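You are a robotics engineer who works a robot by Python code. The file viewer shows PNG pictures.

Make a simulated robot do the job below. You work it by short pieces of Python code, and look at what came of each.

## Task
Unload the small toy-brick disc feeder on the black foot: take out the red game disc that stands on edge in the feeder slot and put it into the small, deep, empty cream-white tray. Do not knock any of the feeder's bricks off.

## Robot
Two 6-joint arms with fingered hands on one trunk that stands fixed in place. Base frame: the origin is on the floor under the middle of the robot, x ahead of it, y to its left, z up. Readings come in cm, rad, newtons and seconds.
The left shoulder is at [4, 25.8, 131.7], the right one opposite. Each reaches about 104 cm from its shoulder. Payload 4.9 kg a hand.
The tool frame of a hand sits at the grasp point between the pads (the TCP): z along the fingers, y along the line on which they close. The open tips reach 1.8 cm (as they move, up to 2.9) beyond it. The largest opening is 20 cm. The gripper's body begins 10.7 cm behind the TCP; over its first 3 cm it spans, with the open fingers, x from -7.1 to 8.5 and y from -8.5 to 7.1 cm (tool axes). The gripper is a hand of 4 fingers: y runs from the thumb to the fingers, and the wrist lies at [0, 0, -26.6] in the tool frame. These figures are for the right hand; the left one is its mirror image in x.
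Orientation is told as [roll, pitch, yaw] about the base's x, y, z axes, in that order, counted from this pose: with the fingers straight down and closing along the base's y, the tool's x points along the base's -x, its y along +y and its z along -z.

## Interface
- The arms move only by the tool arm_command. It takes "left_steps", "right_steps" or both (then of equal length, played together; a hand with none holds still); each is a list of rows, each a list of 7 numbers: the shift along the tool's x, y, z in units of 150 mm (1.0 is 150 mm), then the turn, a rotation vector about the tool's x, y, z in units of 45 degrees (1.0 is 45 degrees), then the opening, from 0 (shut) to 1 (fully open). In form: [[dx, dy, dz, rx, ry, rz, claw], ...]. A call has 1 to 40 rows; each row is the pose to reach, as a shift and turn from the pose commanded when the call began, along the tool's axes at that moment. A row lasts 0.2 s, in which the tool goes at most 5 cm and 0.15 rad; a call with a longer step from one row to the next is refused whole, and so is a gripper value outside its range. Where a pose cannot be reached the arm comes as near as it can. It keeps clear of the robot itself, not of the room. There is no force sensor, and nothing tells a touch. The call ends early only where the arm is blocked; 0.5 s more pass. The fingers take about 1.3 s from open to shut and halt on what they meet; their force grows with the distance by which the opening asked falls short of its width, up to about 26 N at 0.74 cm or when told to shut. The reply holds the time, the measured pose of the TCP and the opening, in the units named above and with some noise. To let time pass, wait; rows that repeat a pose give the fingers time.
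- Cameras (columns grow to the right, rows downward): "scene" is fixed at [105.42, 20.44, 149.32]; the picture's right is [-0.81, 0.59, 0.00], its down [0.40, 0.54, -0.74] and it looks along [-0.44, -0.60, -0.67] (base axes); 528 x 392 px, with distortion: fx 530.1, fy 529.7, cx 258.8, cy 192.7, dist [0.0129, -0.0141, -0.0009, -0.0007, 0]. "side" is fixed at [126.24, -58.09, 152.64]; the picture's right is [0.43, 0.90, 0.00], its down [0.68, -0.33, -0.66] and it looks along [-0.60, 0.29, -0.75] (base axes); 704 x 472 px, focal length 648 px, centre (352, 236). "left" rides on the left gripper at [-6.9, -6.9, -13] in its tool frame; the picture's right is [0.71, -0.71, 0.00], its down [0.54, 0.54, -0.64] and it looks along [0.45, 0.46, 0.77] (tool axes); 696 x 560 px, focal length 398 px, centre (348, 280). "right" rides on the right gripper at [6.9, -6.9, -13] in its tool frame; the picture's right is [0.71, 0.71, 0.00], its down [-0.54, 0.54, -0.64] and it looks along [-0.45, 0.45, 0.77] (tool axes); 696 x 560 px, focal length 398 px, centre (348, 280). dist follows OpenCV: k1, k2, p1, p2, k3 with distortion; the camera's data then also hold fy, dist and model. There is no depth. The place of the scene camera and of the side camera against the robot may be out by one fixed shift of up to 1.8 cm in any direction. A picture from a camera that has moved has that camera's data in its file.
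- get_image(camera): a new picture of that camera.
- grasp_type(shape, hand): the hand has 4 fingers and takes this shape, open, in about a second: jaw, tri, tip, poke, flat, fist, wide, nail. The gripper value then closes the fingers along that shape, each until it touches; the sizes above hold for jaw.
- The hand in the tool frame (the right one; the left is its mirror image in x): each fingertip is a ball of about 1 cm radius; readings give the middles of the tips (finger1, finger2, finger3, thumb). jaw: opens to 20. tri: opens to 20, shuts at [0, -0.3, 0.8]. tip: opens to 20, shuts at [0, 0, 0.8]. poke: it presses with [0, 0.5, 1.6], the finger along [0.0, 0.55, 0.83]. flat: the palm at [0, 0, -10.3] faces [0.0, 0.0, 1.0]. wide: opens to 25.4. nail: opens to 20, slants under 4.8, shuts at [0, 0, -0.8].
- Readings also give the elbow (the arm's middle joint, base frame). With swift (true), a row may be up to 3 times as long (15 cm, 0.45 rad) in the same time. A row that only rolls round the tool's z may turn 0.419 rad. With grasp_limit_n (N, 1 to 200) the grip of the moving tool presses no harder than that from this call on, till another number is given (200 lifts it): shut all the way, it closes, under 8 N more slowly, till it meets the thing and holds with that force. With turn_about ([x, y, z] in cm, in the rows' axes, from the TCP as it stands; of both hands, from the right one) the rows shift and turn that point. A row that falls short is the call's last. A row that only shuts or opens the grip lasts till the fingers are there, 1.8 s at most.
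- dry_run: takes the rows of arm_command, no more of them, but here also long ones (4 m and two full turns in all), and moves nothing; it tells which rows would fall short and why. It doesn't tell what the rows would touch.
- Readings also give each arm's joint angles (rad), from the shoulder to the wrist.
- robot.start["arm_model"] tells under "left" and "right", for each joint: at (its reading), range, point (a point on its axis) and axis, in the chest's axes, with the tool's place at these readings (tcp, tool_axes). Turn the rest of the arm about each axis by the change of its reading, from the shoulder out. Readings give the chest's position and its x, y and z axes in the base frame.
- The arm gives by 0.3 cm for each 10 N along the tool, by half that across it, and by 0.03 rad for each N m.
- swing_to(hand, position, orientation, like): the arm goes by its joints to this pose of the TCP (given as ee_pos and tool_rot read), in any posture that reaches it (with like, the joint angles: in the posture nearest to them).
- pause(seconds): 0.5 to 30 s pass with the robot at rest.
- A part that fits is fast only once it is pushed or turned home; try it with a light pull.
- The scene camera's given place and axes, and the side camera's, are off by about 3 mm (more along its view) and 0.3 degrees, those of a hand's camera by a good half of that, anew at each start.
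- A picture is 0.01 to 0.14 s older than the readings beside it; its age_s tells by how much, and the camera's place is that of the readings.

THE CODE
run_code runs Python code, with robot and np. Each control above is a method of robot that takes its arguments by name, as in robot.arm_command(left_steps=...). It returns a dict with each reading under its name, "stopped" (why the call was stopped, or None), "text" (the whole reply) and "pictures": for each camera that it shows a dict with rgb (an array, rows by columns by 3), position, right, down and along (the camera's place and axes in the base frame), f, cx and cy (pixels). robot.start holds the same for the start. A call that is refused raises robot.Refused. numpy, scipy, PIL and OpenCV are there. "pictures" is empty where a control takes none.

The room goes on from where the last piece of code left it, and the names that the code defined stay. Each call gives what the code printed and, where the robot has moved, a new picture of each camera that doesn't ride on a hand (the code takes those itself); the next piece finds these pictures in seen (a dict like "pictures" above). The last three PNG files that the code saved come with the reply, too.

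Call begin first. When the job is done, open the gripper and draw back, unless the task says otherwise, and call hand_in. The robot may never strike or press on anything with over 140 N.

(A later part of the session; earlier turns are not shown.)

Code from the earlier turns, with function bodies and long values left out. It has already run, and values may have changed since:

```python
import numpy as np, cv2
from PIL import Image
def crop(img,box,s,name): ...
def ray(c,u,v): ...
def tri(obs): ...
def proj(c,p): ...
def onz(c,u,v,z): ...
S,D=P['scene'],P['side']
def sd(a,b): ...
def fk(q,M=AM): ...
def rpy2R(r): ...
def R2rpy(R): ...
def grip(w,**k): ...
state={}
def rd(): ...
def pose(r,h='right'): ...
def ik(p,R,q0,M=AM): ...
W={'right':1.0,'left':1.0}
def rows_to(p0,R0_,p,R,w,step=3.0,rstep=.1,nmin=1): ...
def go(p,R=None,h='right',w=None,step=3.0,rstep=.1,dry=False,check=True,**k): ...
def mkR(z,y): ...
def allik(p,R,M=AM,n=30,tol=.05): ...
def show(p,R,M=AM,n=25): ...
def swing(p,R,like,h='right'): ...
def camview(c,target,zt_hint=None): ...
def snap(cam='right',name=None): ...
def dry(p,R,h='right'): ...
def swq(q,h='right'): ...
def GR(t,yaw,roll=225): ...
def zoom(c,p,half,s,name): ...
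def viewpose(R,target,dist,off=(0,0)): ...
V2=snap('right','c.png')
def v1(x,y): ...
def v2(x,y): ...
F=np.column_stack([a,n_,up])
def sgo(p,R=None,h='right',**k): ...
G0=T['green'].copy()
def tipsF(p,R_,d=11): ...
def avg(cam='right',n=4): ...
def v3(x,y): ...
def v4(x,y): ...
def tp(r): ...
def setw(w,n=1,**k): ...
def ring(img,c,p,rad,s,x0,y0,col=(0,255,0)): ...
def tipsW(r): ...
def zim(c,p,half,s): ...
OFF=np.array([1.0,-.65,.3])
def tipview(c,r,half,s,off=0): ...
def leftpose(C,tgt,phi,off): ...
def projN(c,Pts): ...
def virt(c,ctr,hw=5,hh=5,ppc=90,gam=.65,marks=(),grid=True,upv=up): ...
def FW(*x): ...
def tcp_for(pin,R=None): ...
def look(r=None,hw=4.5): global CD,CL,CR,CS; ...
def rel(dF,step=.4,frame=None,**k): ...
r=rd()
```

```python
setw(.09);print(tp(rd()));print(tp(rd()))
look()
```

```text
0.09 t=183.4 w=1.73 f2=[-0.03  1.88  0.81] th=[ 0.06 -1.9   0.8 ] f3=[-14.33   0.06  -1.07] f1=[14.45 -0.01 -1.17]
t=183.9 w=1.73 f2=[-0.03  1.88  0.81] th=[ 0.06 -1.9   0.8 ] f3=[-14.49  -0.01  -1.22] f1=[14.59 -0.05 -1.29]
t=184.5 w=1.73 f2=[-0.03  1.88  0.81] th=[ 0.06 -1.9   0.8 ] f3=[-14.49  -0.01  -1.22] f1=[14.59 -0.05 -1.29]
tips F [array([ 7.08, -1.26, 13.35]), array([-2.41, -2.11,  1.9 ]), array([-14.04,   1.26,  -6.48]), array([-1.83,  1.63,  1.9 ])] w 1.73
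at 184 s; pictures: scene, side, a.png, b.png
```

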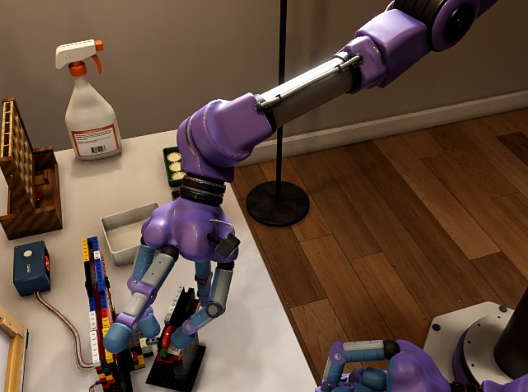

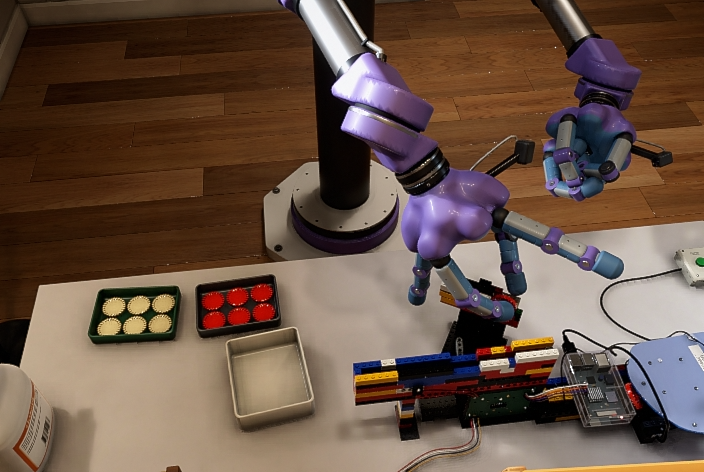

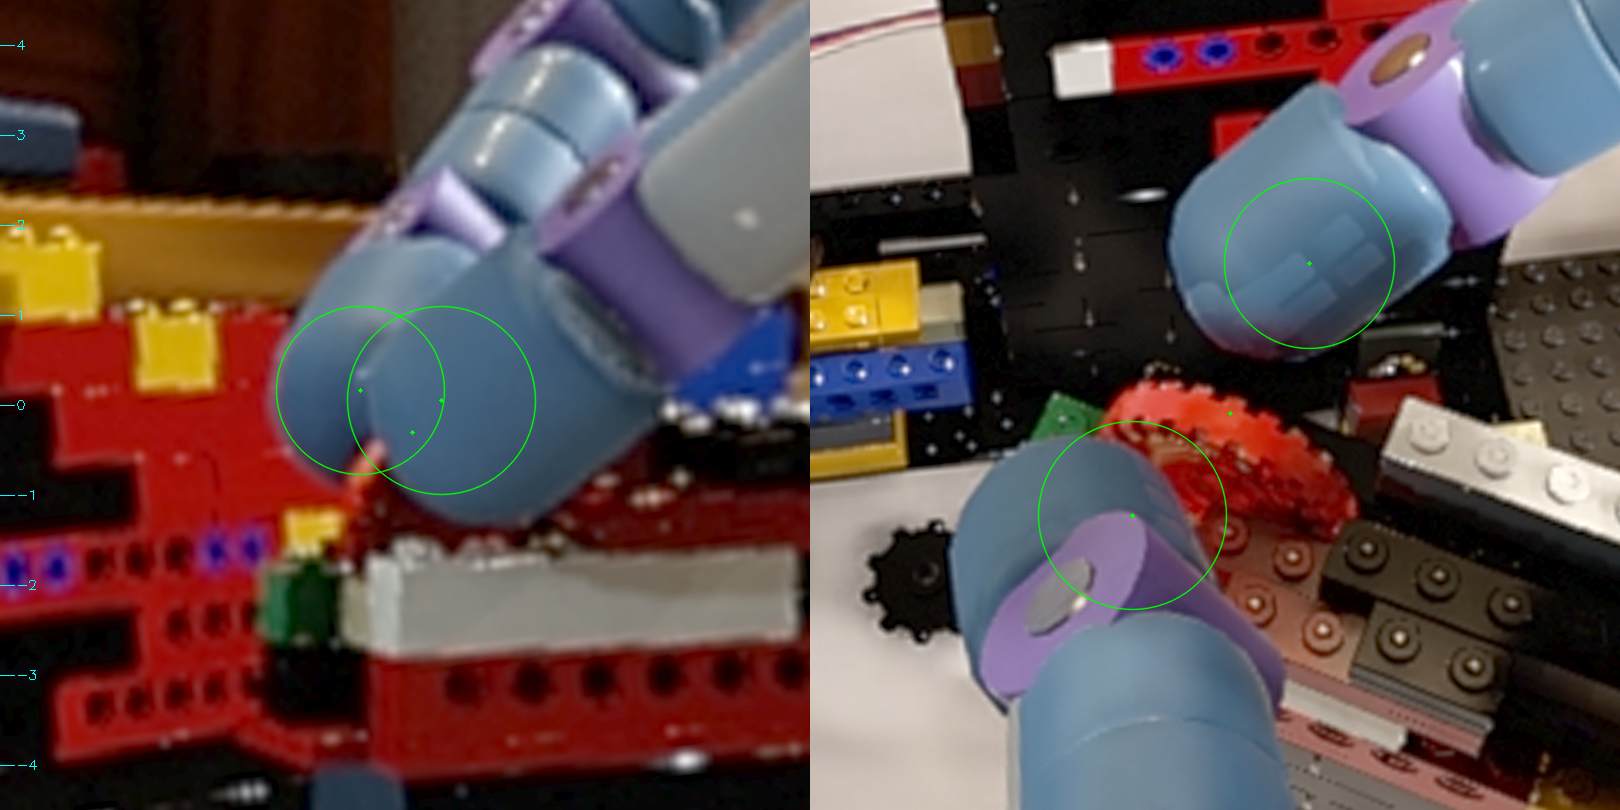

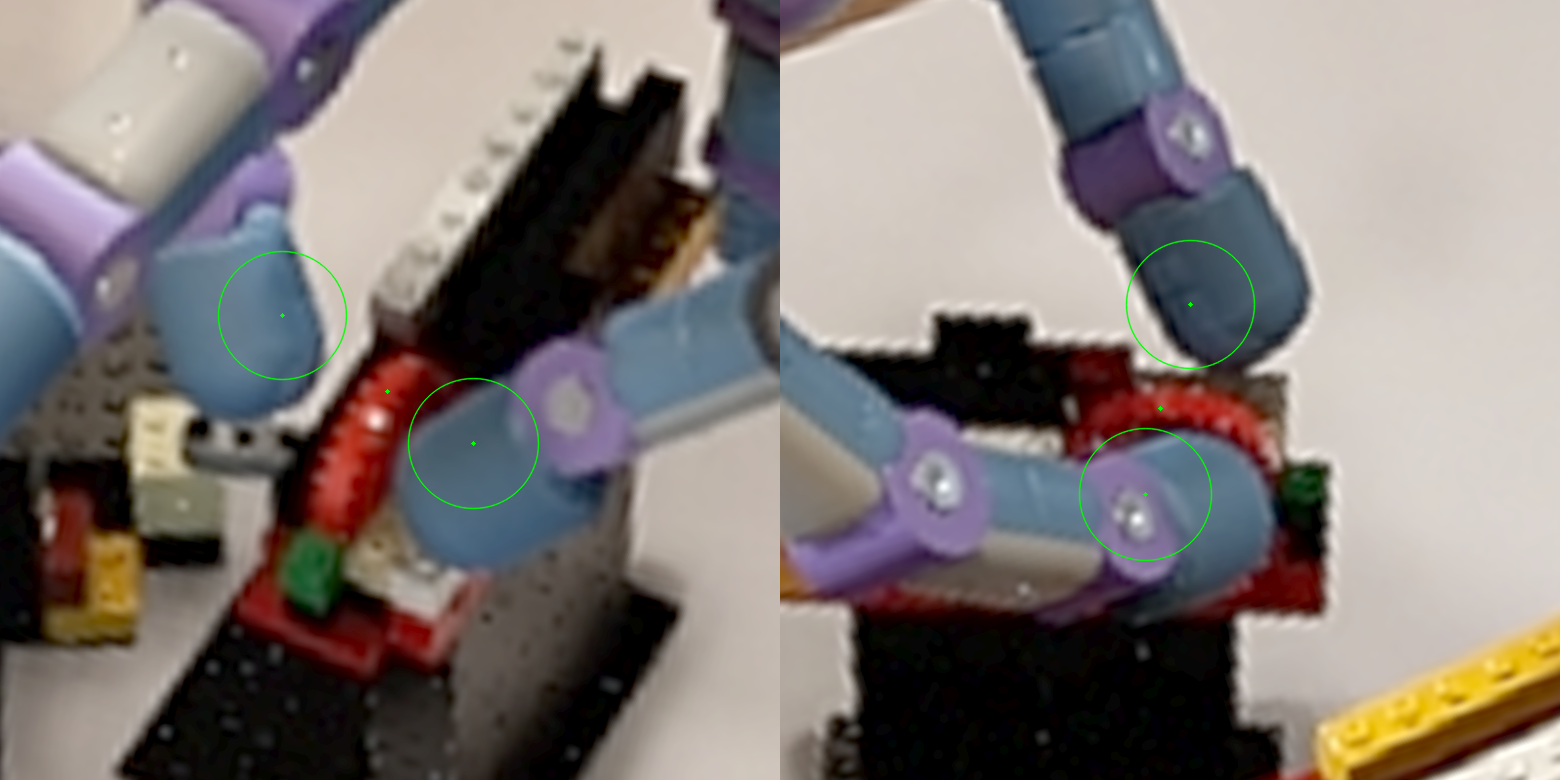

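```python
rel([0,.05,-.13]);r=rd();print(tp(r))
i0=virt(avg('left',3),FW(-2.1,0,1.8),4.5,4.5)
setw(0,grasp_limit_n=3)
for i in range(2):print(tp(rd()))
look();Image.fromarray(i0).save('c.png')
```

```text
moved [ 0.13  0.28 -0.13] None [1.033, 0.059, 0.0, 0.403, 0.838, -1.007, 0.97]
t=185.7 w=1.73 f2=[-0.03  1.88  0.81] th=[ 0.06 -1.9   0.8 ] f3=[-14.49  -0.01  -1.22] f1=[14.59 -0.05 -1.29]
0 t=187.0 w=0.19 f2=[0.   1.18 0.85] th=[ 0.01 -1.11  0.88] f3=[-13.82  -0.01  -0.66] f1=[13.64  0.06 -0.62]
t=187.5 w=0.19 f2=[0.   1.18 0.85] th=[ 0.01 -1.11  0.88] f3=[-13.19   0.09  -0.29] f1=[13.15  0.04 -0.24]
t=188.0 w=0.19 f2=[0.   1.18 0.85] th=[ 0.01 -1.11  0.88] f3=[-13.19   0.09  -0.29] f1=[13.15  0.04 -0.24]
tips F [array([ 6.86, -1.04, 11.48]), array([-2.13, -1.15,  1.75]), array([-12.36,   1.19,  -6.4 ]), array([-1.8 ,  1.12,  1.7 ])] w 0.19
at 188 s; pictures: scene, side, a.png, b.png, c.png
```

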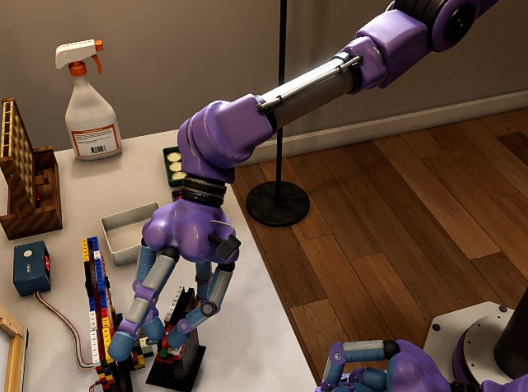

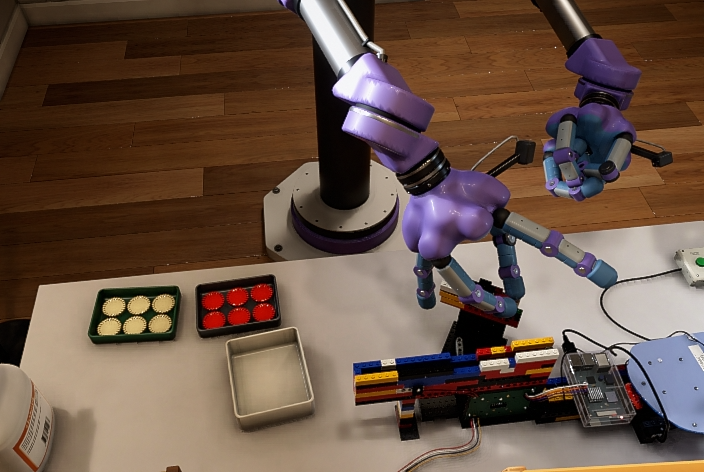

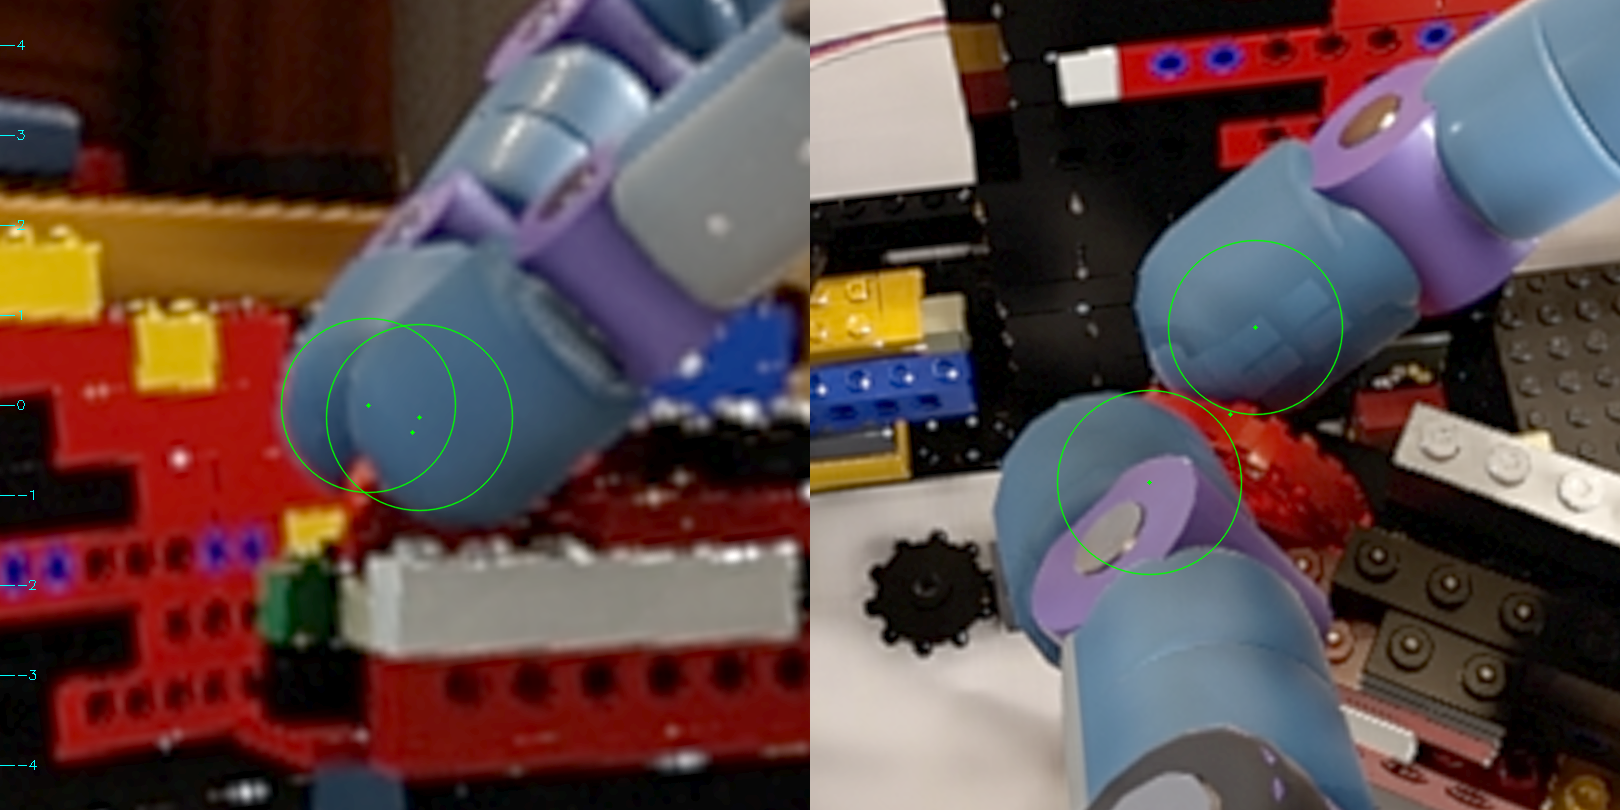

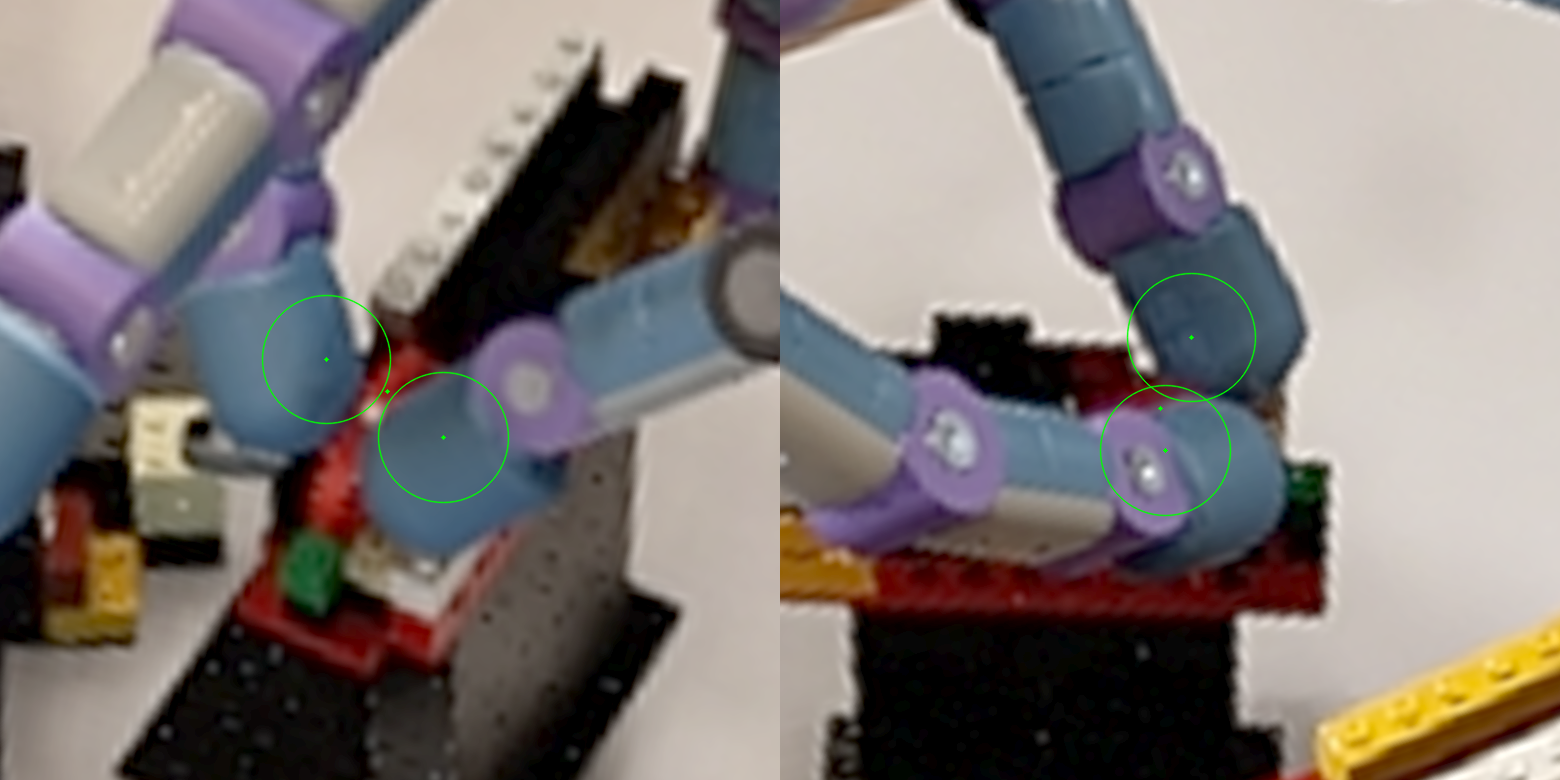

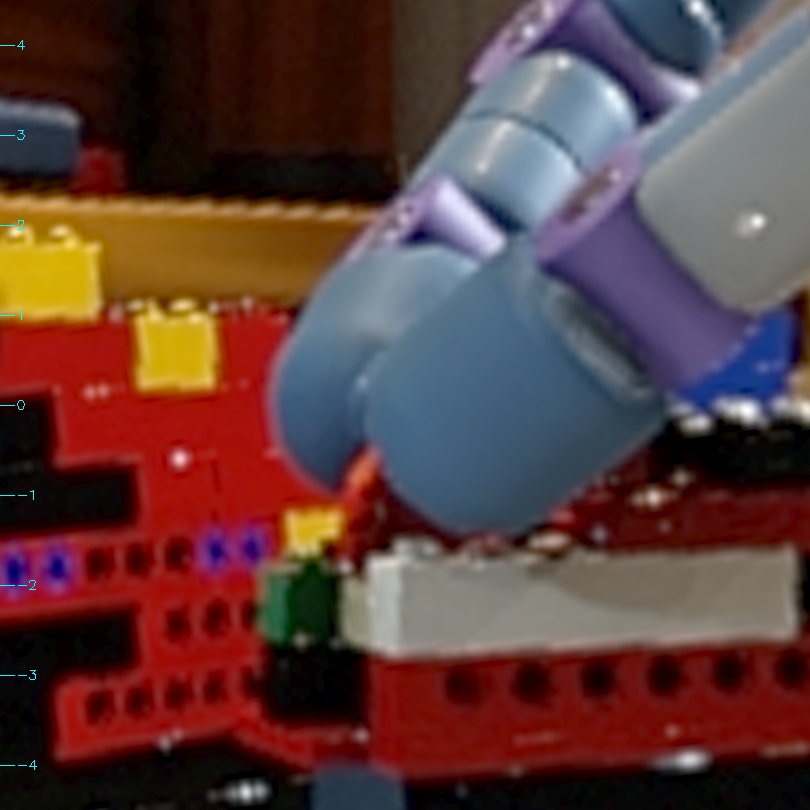

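```python
rel([-.05,0,.7],step=.12);r=rd();print(tp(r));look()
```

```text
moved [-0.   -0.13  0.57] None [1.014, 0.059, 0.0, 0.454, 0.836, -1.038, 1.0]
t=190.2 w=0.19 f2=[0.   1.18 0.85] th=[ 0.01 -1.11  0.88] f3=[-13.19   0.09  -0.29] f1=[13.15  0.04 -0.24]
tips F [array([ 6.83, -1.17, 12.06]), array([-2.15, -1.27,  2.32]), array([-12.35,   1.07,  -5.86]), array([-1.81,  0.99,  2.26])] w 0.19
at 190 s; pictures: scene, side, a.png, b.png
```

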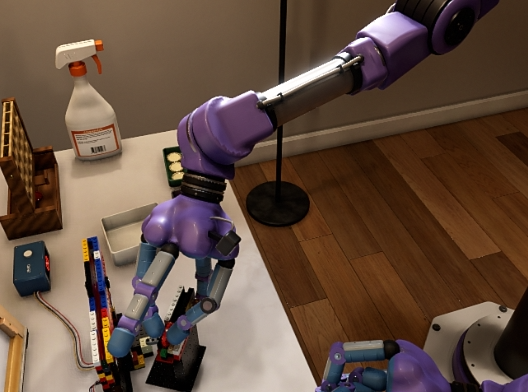

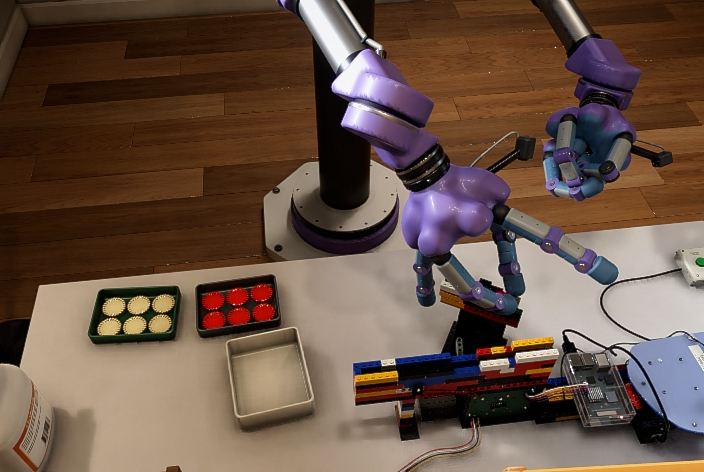

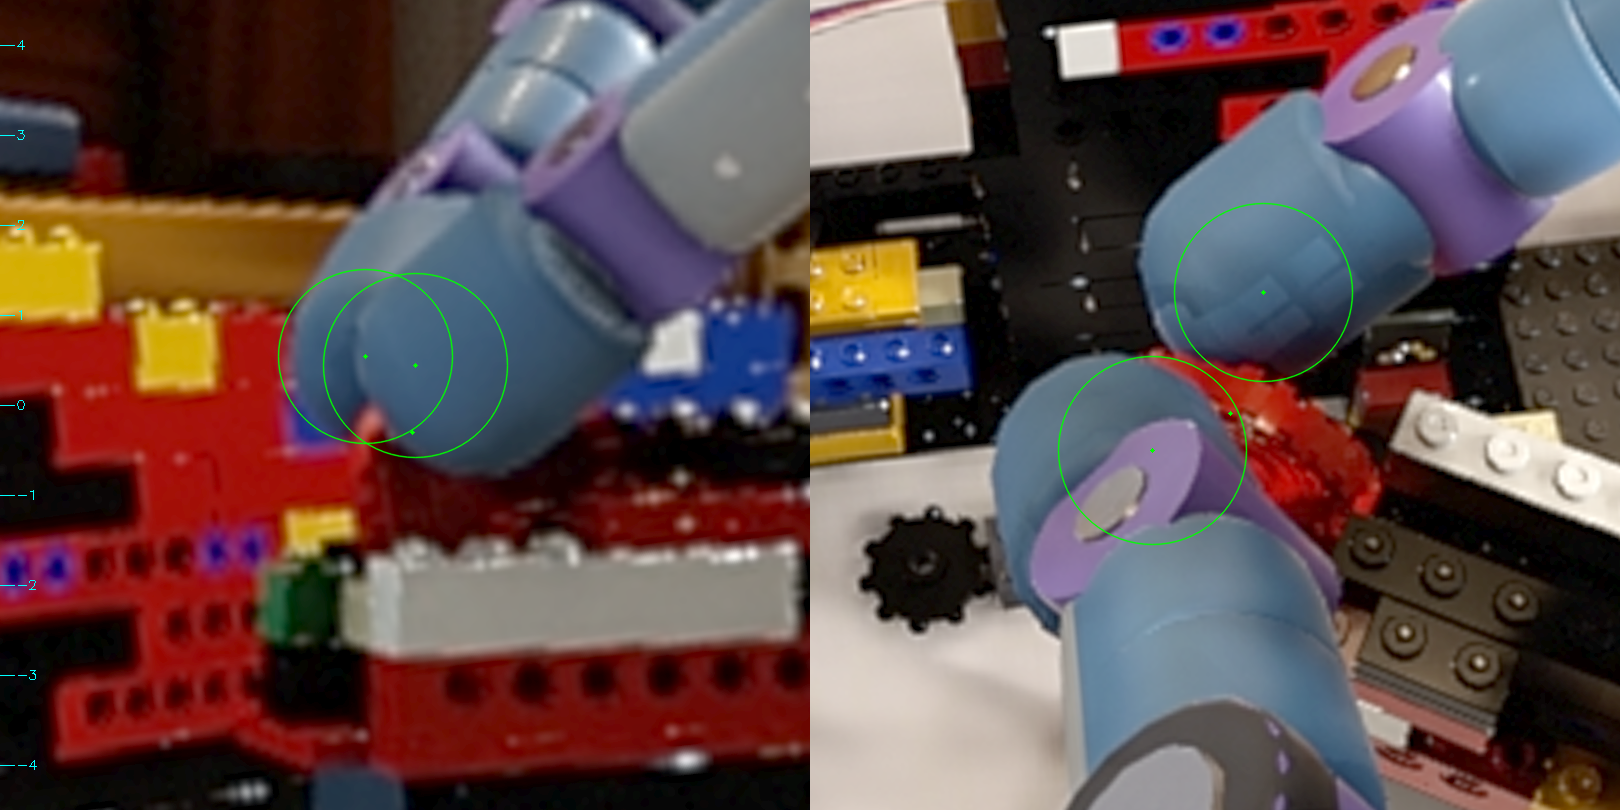

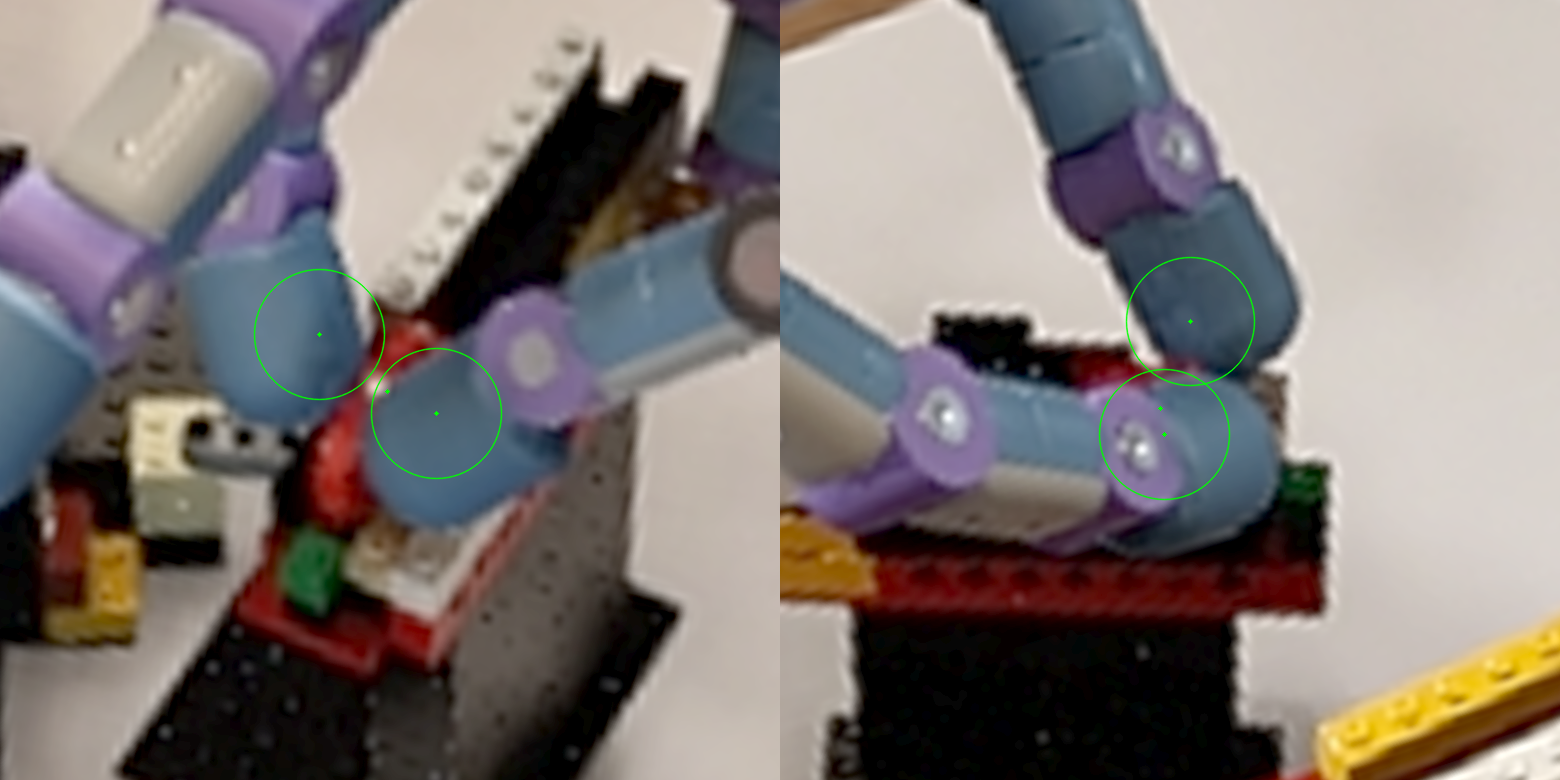

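```python
def handcrop(c=None):
    c=c or avg('right',2)
    return np.array(Image.fromarray(c['rgb']).crop((270,170,430,330)).resize((640,640),Image.BICUBIC))
h0=handcrop()
r=robot.pause(seconds=12);state['r']=r;print(tp(r))
h1=handcrop()
rel([0,0,.8],step=.12);r=rd();print(tp(r));look()
Image.fromarray(np.hstack([h0,h1,handcrop()])).save('c.png')
```

```text
t=202.2 w=0.19 f2=[0.   1.18 0.85] th=[ 0.01 -1.11  0.88] f3=[-13.14   0.02  -0.17] f1=[13.15  0.04 -0.24]
moved [0.02 0.05 0.83] None [1.0, 0.061, 0.0, 0.501, 0.833, -1.073, 1.033]
t=204.6 w=0.19 f2=[0.   1.18 0.85] th=[ 0.01 -1.11  0.88] f3=[-13.14   0.02  -0.17] f1=[13.15  0.04 -0.24]
tips F [array([ 6.85, -1.13, 12.89]), array([-2.13, -1.24,  3.15]), array([-12.2 ,   1.16,  -5.08]), array([-1.79,  1.03,  3.09])] w 0.19
at 205 s; pictures: scene, side, a.png, b.png, c.png
```

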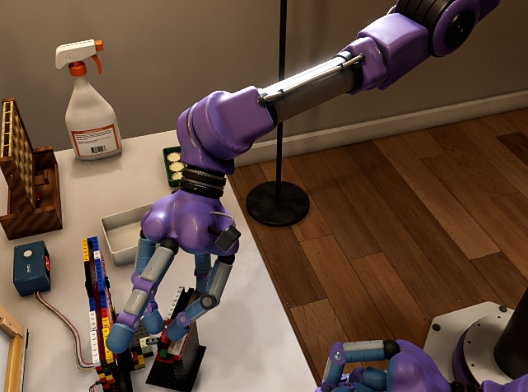

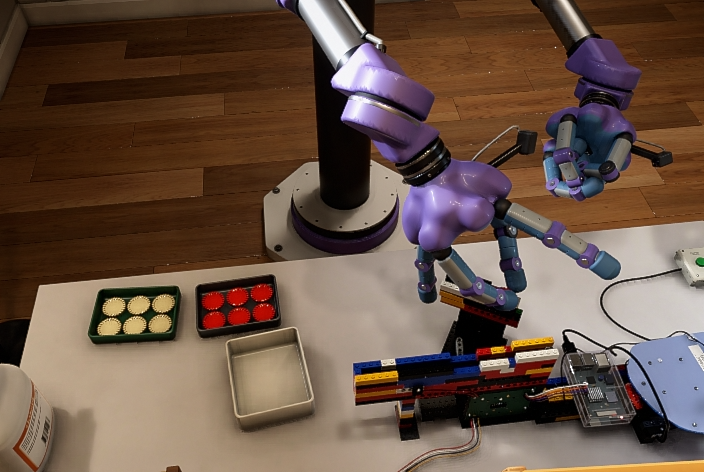

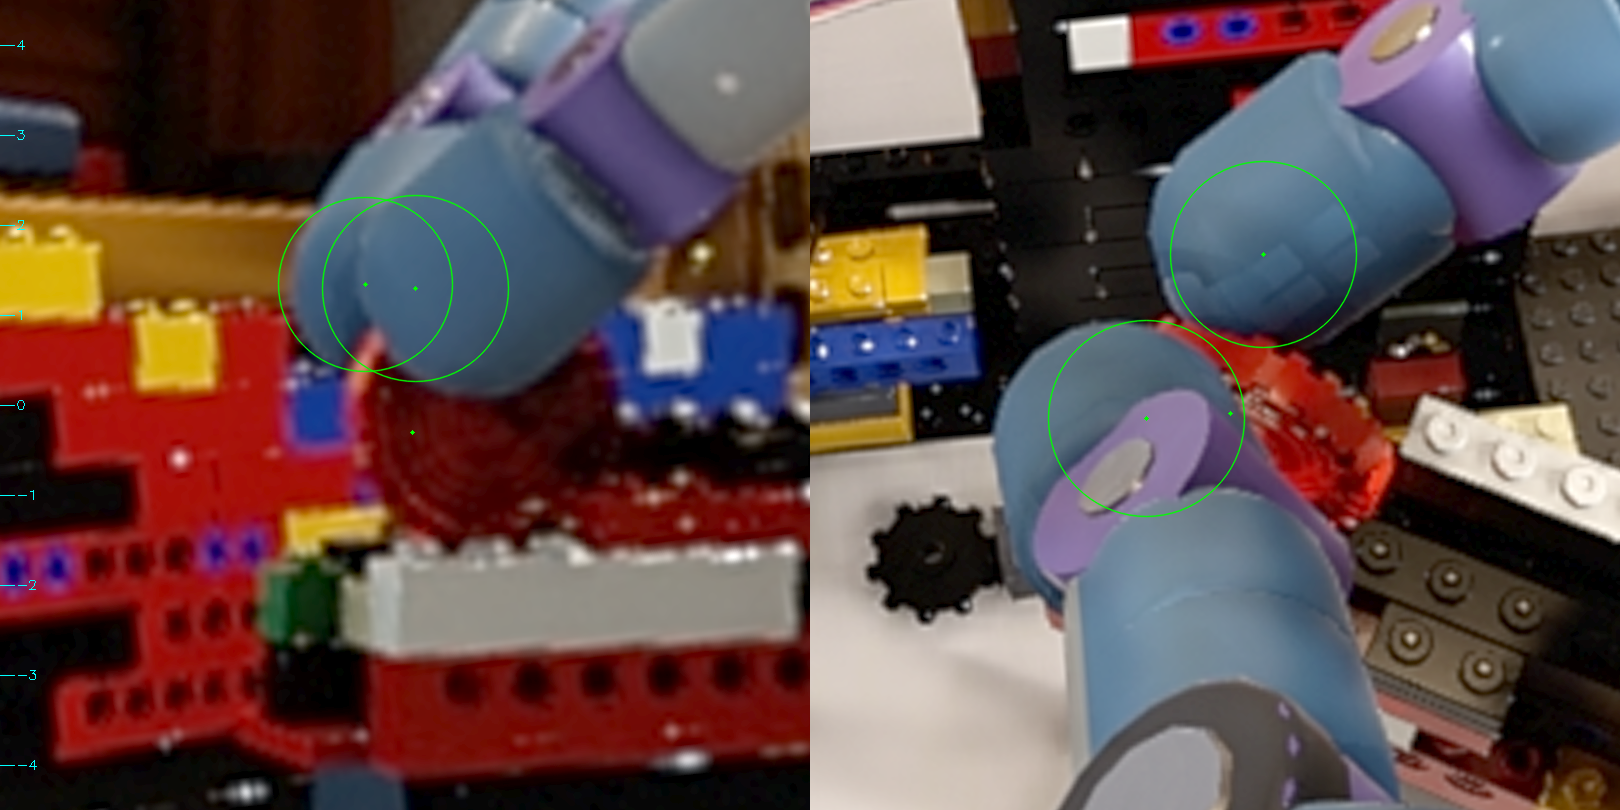

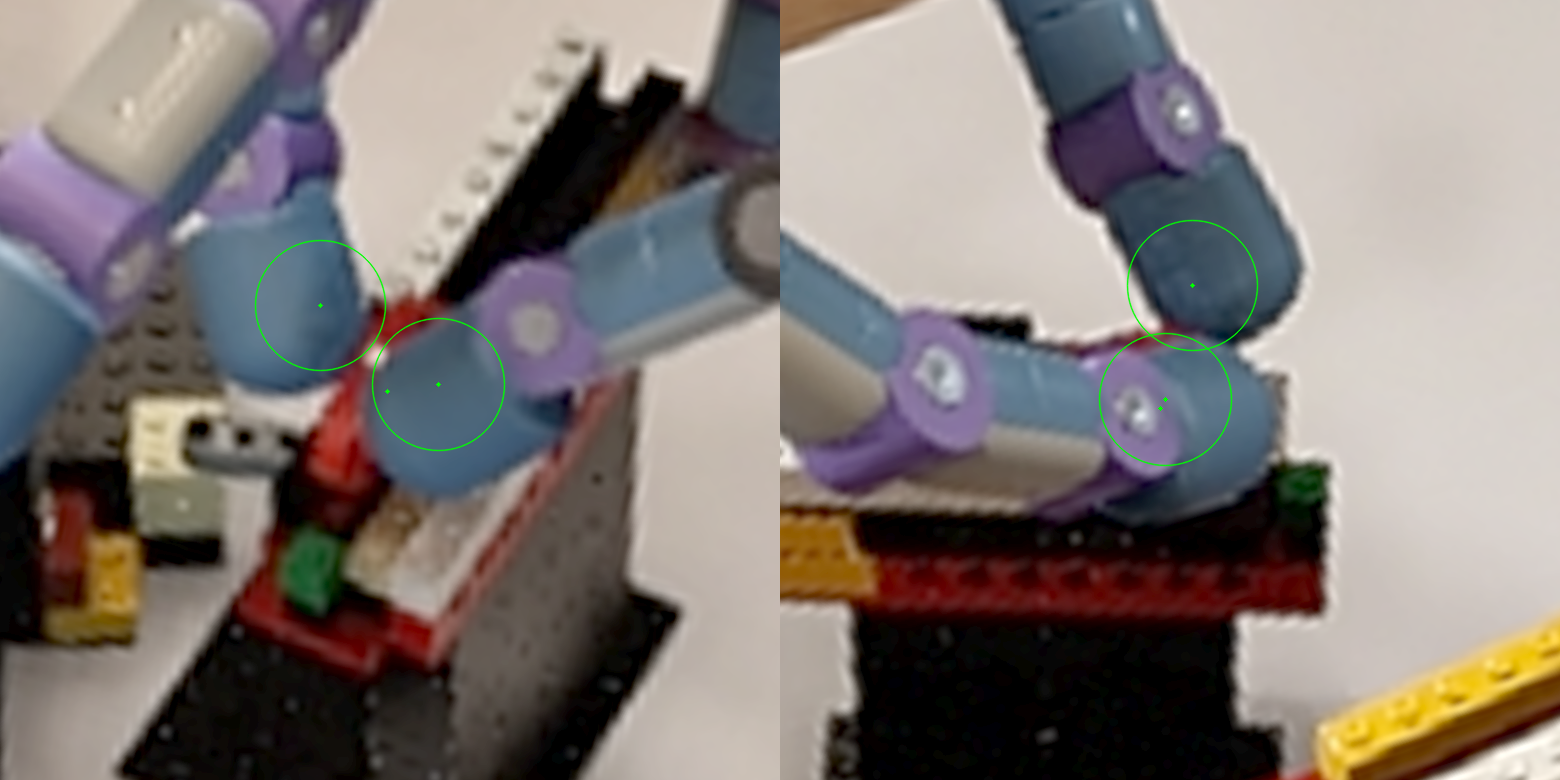

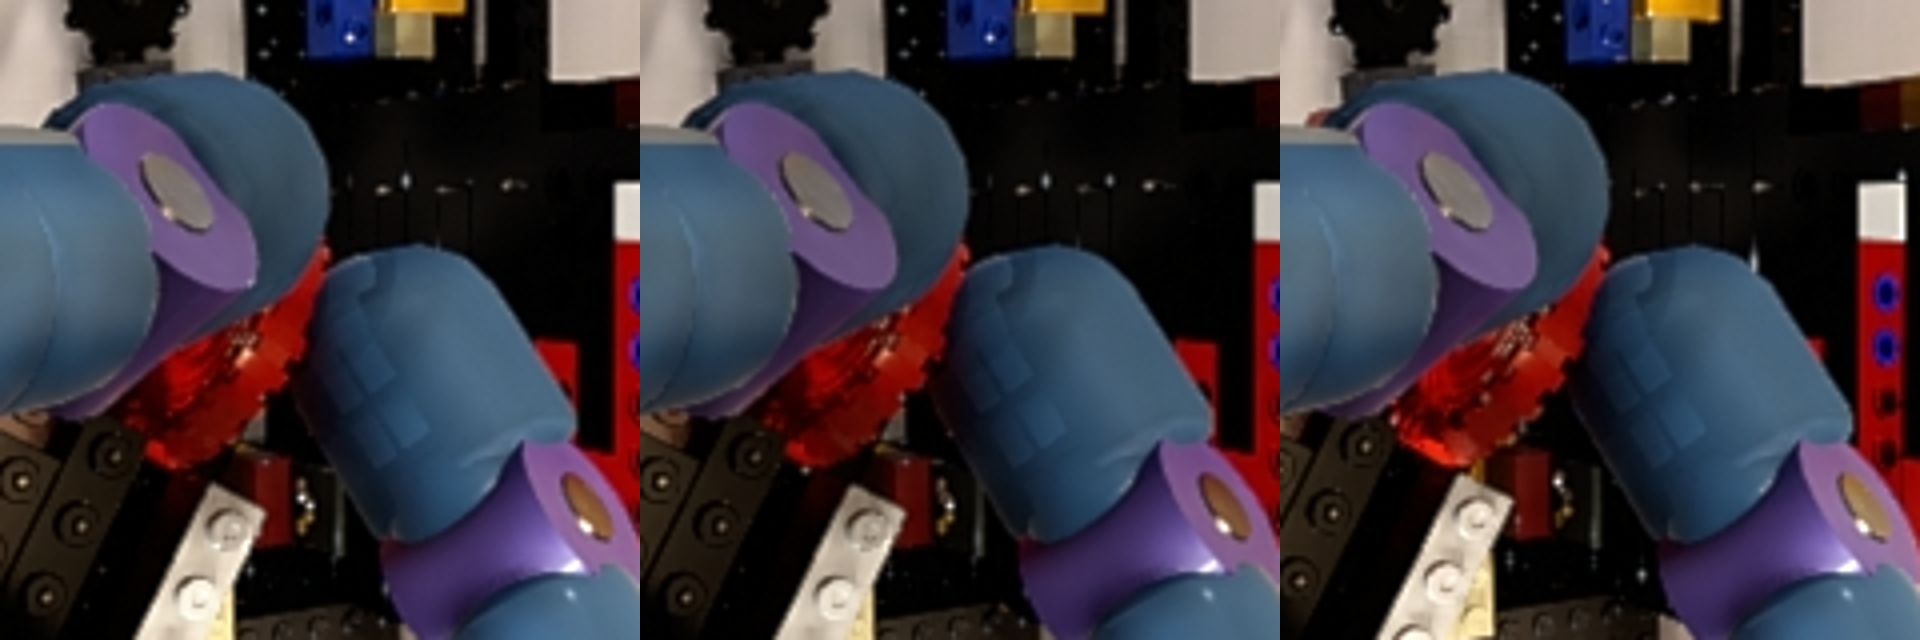

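```python
rel([-.1,0,2.0],step=.25);r=rd();print(tp(r));look()
h2=handcrop()
Image.fromarray(np.hstack([h1,h2,virt(CD,FW(-10,0,-1)-OFF,6.4,6.4,50,grid=False)])).save('c.png')
```

```text
moved [-0.12 -0.05  1.98] None [0.979, 0.063, 0.0, 0.59, 0.833, -1.143, 1.098]
t=207.4 w=0.19 f2=[0.   1.18 0.85] th=[ 0.01 -1.11  0.88] f3=[-13.14   0.02  -0.17] f1=[13.15  0.04 -0.24]
tips F [array([ 6.72, -1.18, 14.88]), array([-2.25, -1.29,  5.14]), array([-12.33,   1.11,  -3.09]), array([-1.91,  0.98,  5.08])] w 0.19
at 207 s; pictures: scene, side, a.png, b.png, c.png
```

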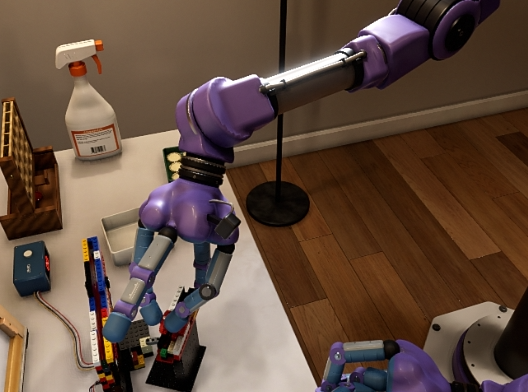

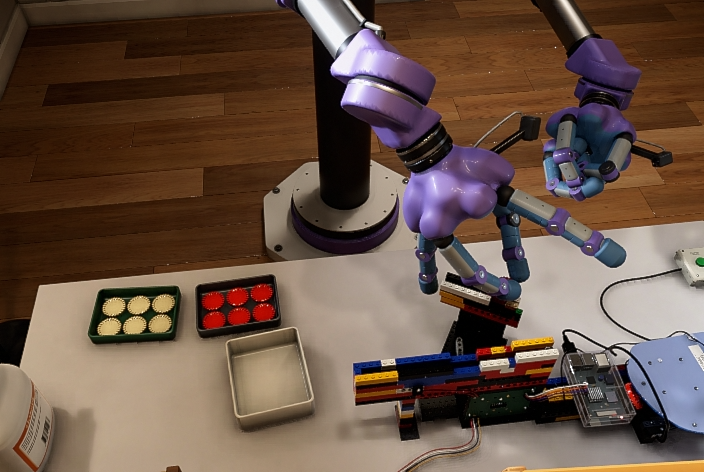

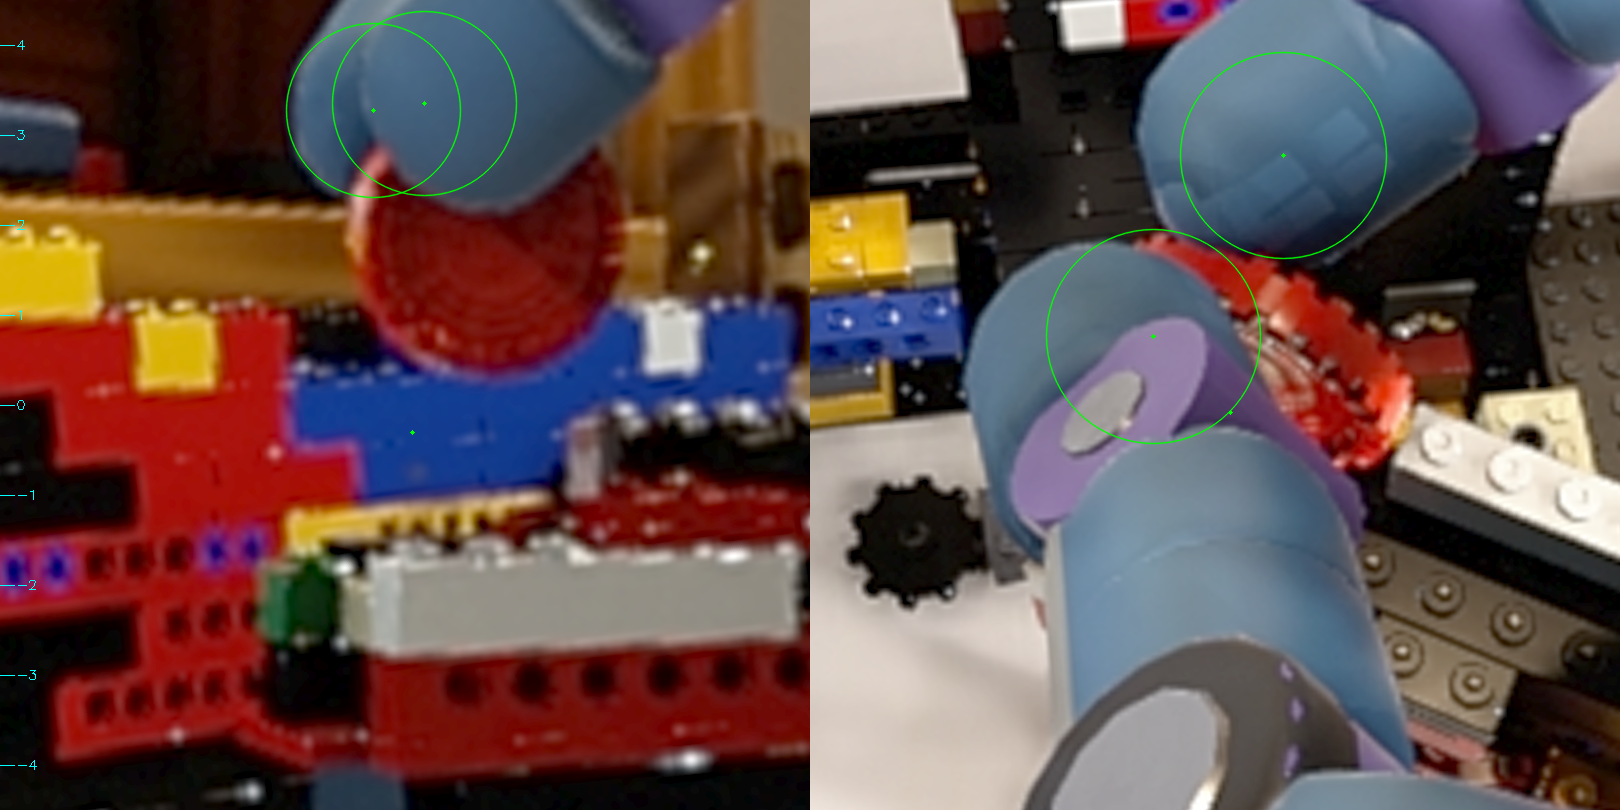

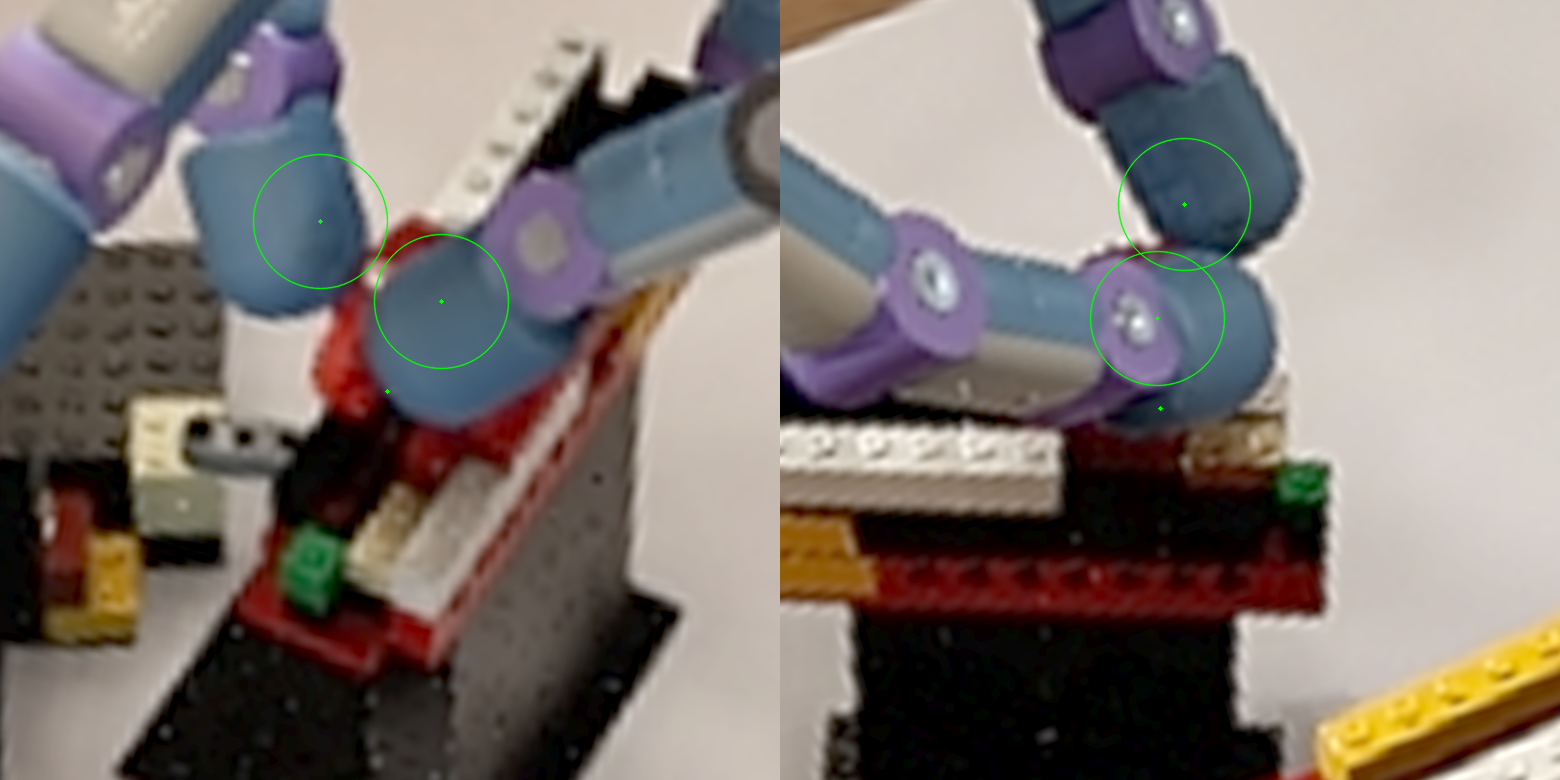

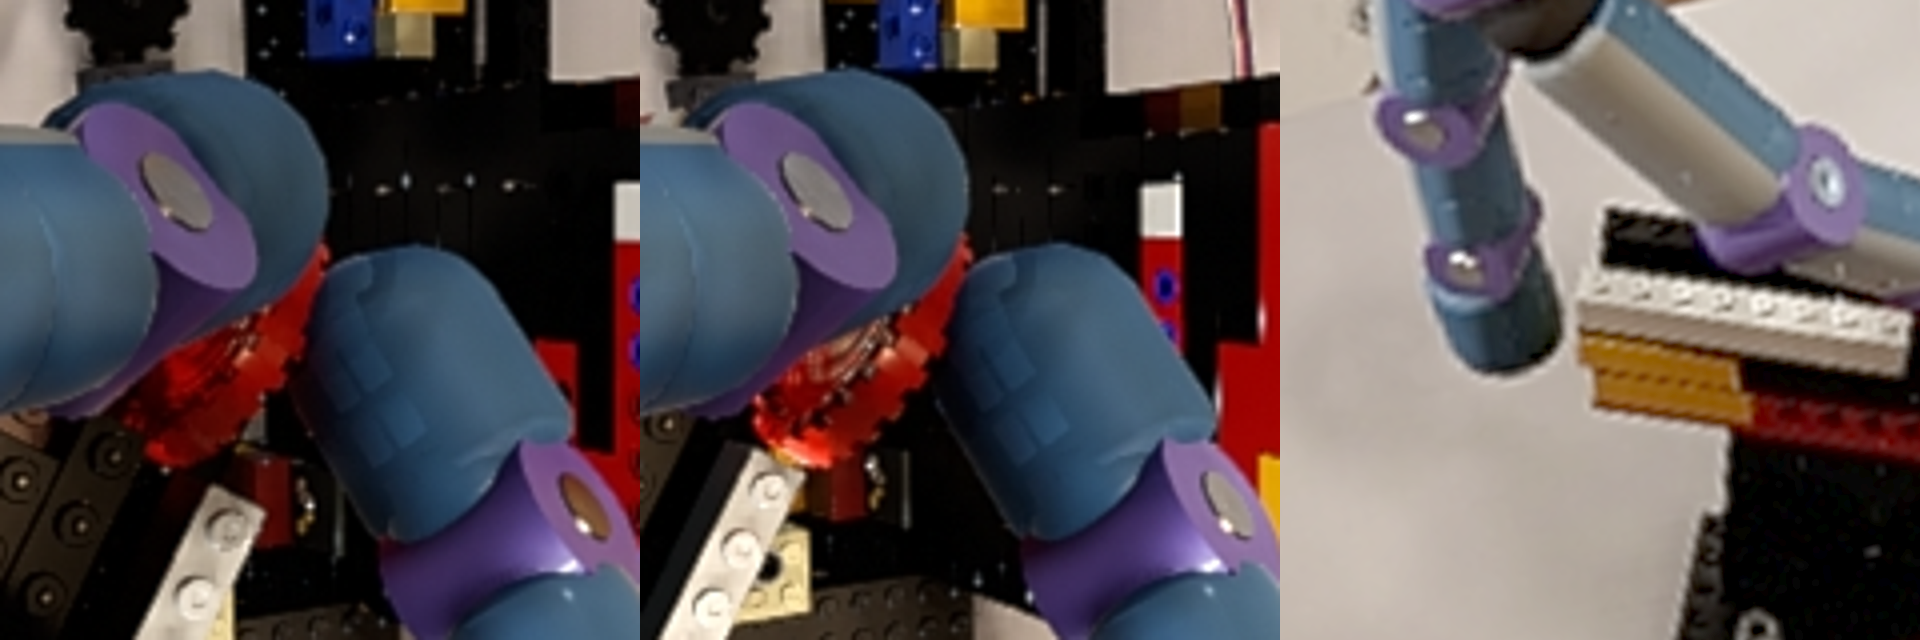

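```python
rel([-.6,0,1.2],step=.3)
rel([-1.5,0,5.5],step=.5);r=rd();print(tp(r),[((t-G0)@F) for t in tipsW(r)])
h3=handcrop()
Image.fromarray(np.hstack([h2,h3])).save('a.png')
C5=avg('right',2);Image.fromarray(C5['rgb']).save('c.png')
TC=np.array([[77.5,-53.5,77.6],[79.3,-44.1,77.6],[90.2,-46.2,77.6],[88.4,-55.8,77.6]])
print([proj(C5,p) for p in TC],[proj(V2,p) for p in TC])
crop(V2['rgb'],(240,385,380,525),6,'b.png')
print('green tray',[onz(S,u,v,75.5)+OFF for u,v in [(163,148),(198,143),(207,175),(168,183)]])
print('red tray',[onz(S,u,v,75.5)+OFF for u,v in [(170,188),(209,182),(225,220),(185,230)]])
```

```text
moved [-0.61 -0.04  1.18] None [0.948, 0.07, 0.0, 0.675, 0.843, -1.204, 1.143]
moved [-1.54  0.07  5.46] None [0.913, 0.089, 0.0, 0.874, 0.89, -1.391, 1.285]
t=212.3 w=0.23 f2=[0.   1.18 0.85] th=[-0.02 -0.99  0.86] f3=[-13.14   0.02  -0.17] f1=[13.15  0.04 -0.24] [array([ 4.58, -1.18, 21.53]), array([-4.4 , -1.29, 11.8 ]), array([-14.49,   1.1 ,   3.58]), array([-4.12,  0.87, 11.74])]
[array([234.35, 603.53]), array([212.22, 518.18]), array([322.66, 463.15]), array([337.46, 542.17])] [array([301.04, 519.73]), array([273.87, 473.42]), array([335.34, 406.18]), array([355.21, 453.16])]
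green tray [array([ 67.34, -70.53,  75.8 ]), array([ 59.93, -67.46,  75.8 ]), array([ 64.3, -56.6,  75.8]), array([ 72.31, -59.24,  75.8 ])]
red tray [array([ 72.75, -57.6 ,  75.8 ]), array([ 65.17, -54.41,  75.8 ]), array([ 68.68, -43.  ,  75.8 ]), array([ 76.35, -45.28,  75.8 ])]
at 212 s; pictures: scene, side, a.png, c.png, b.png
```

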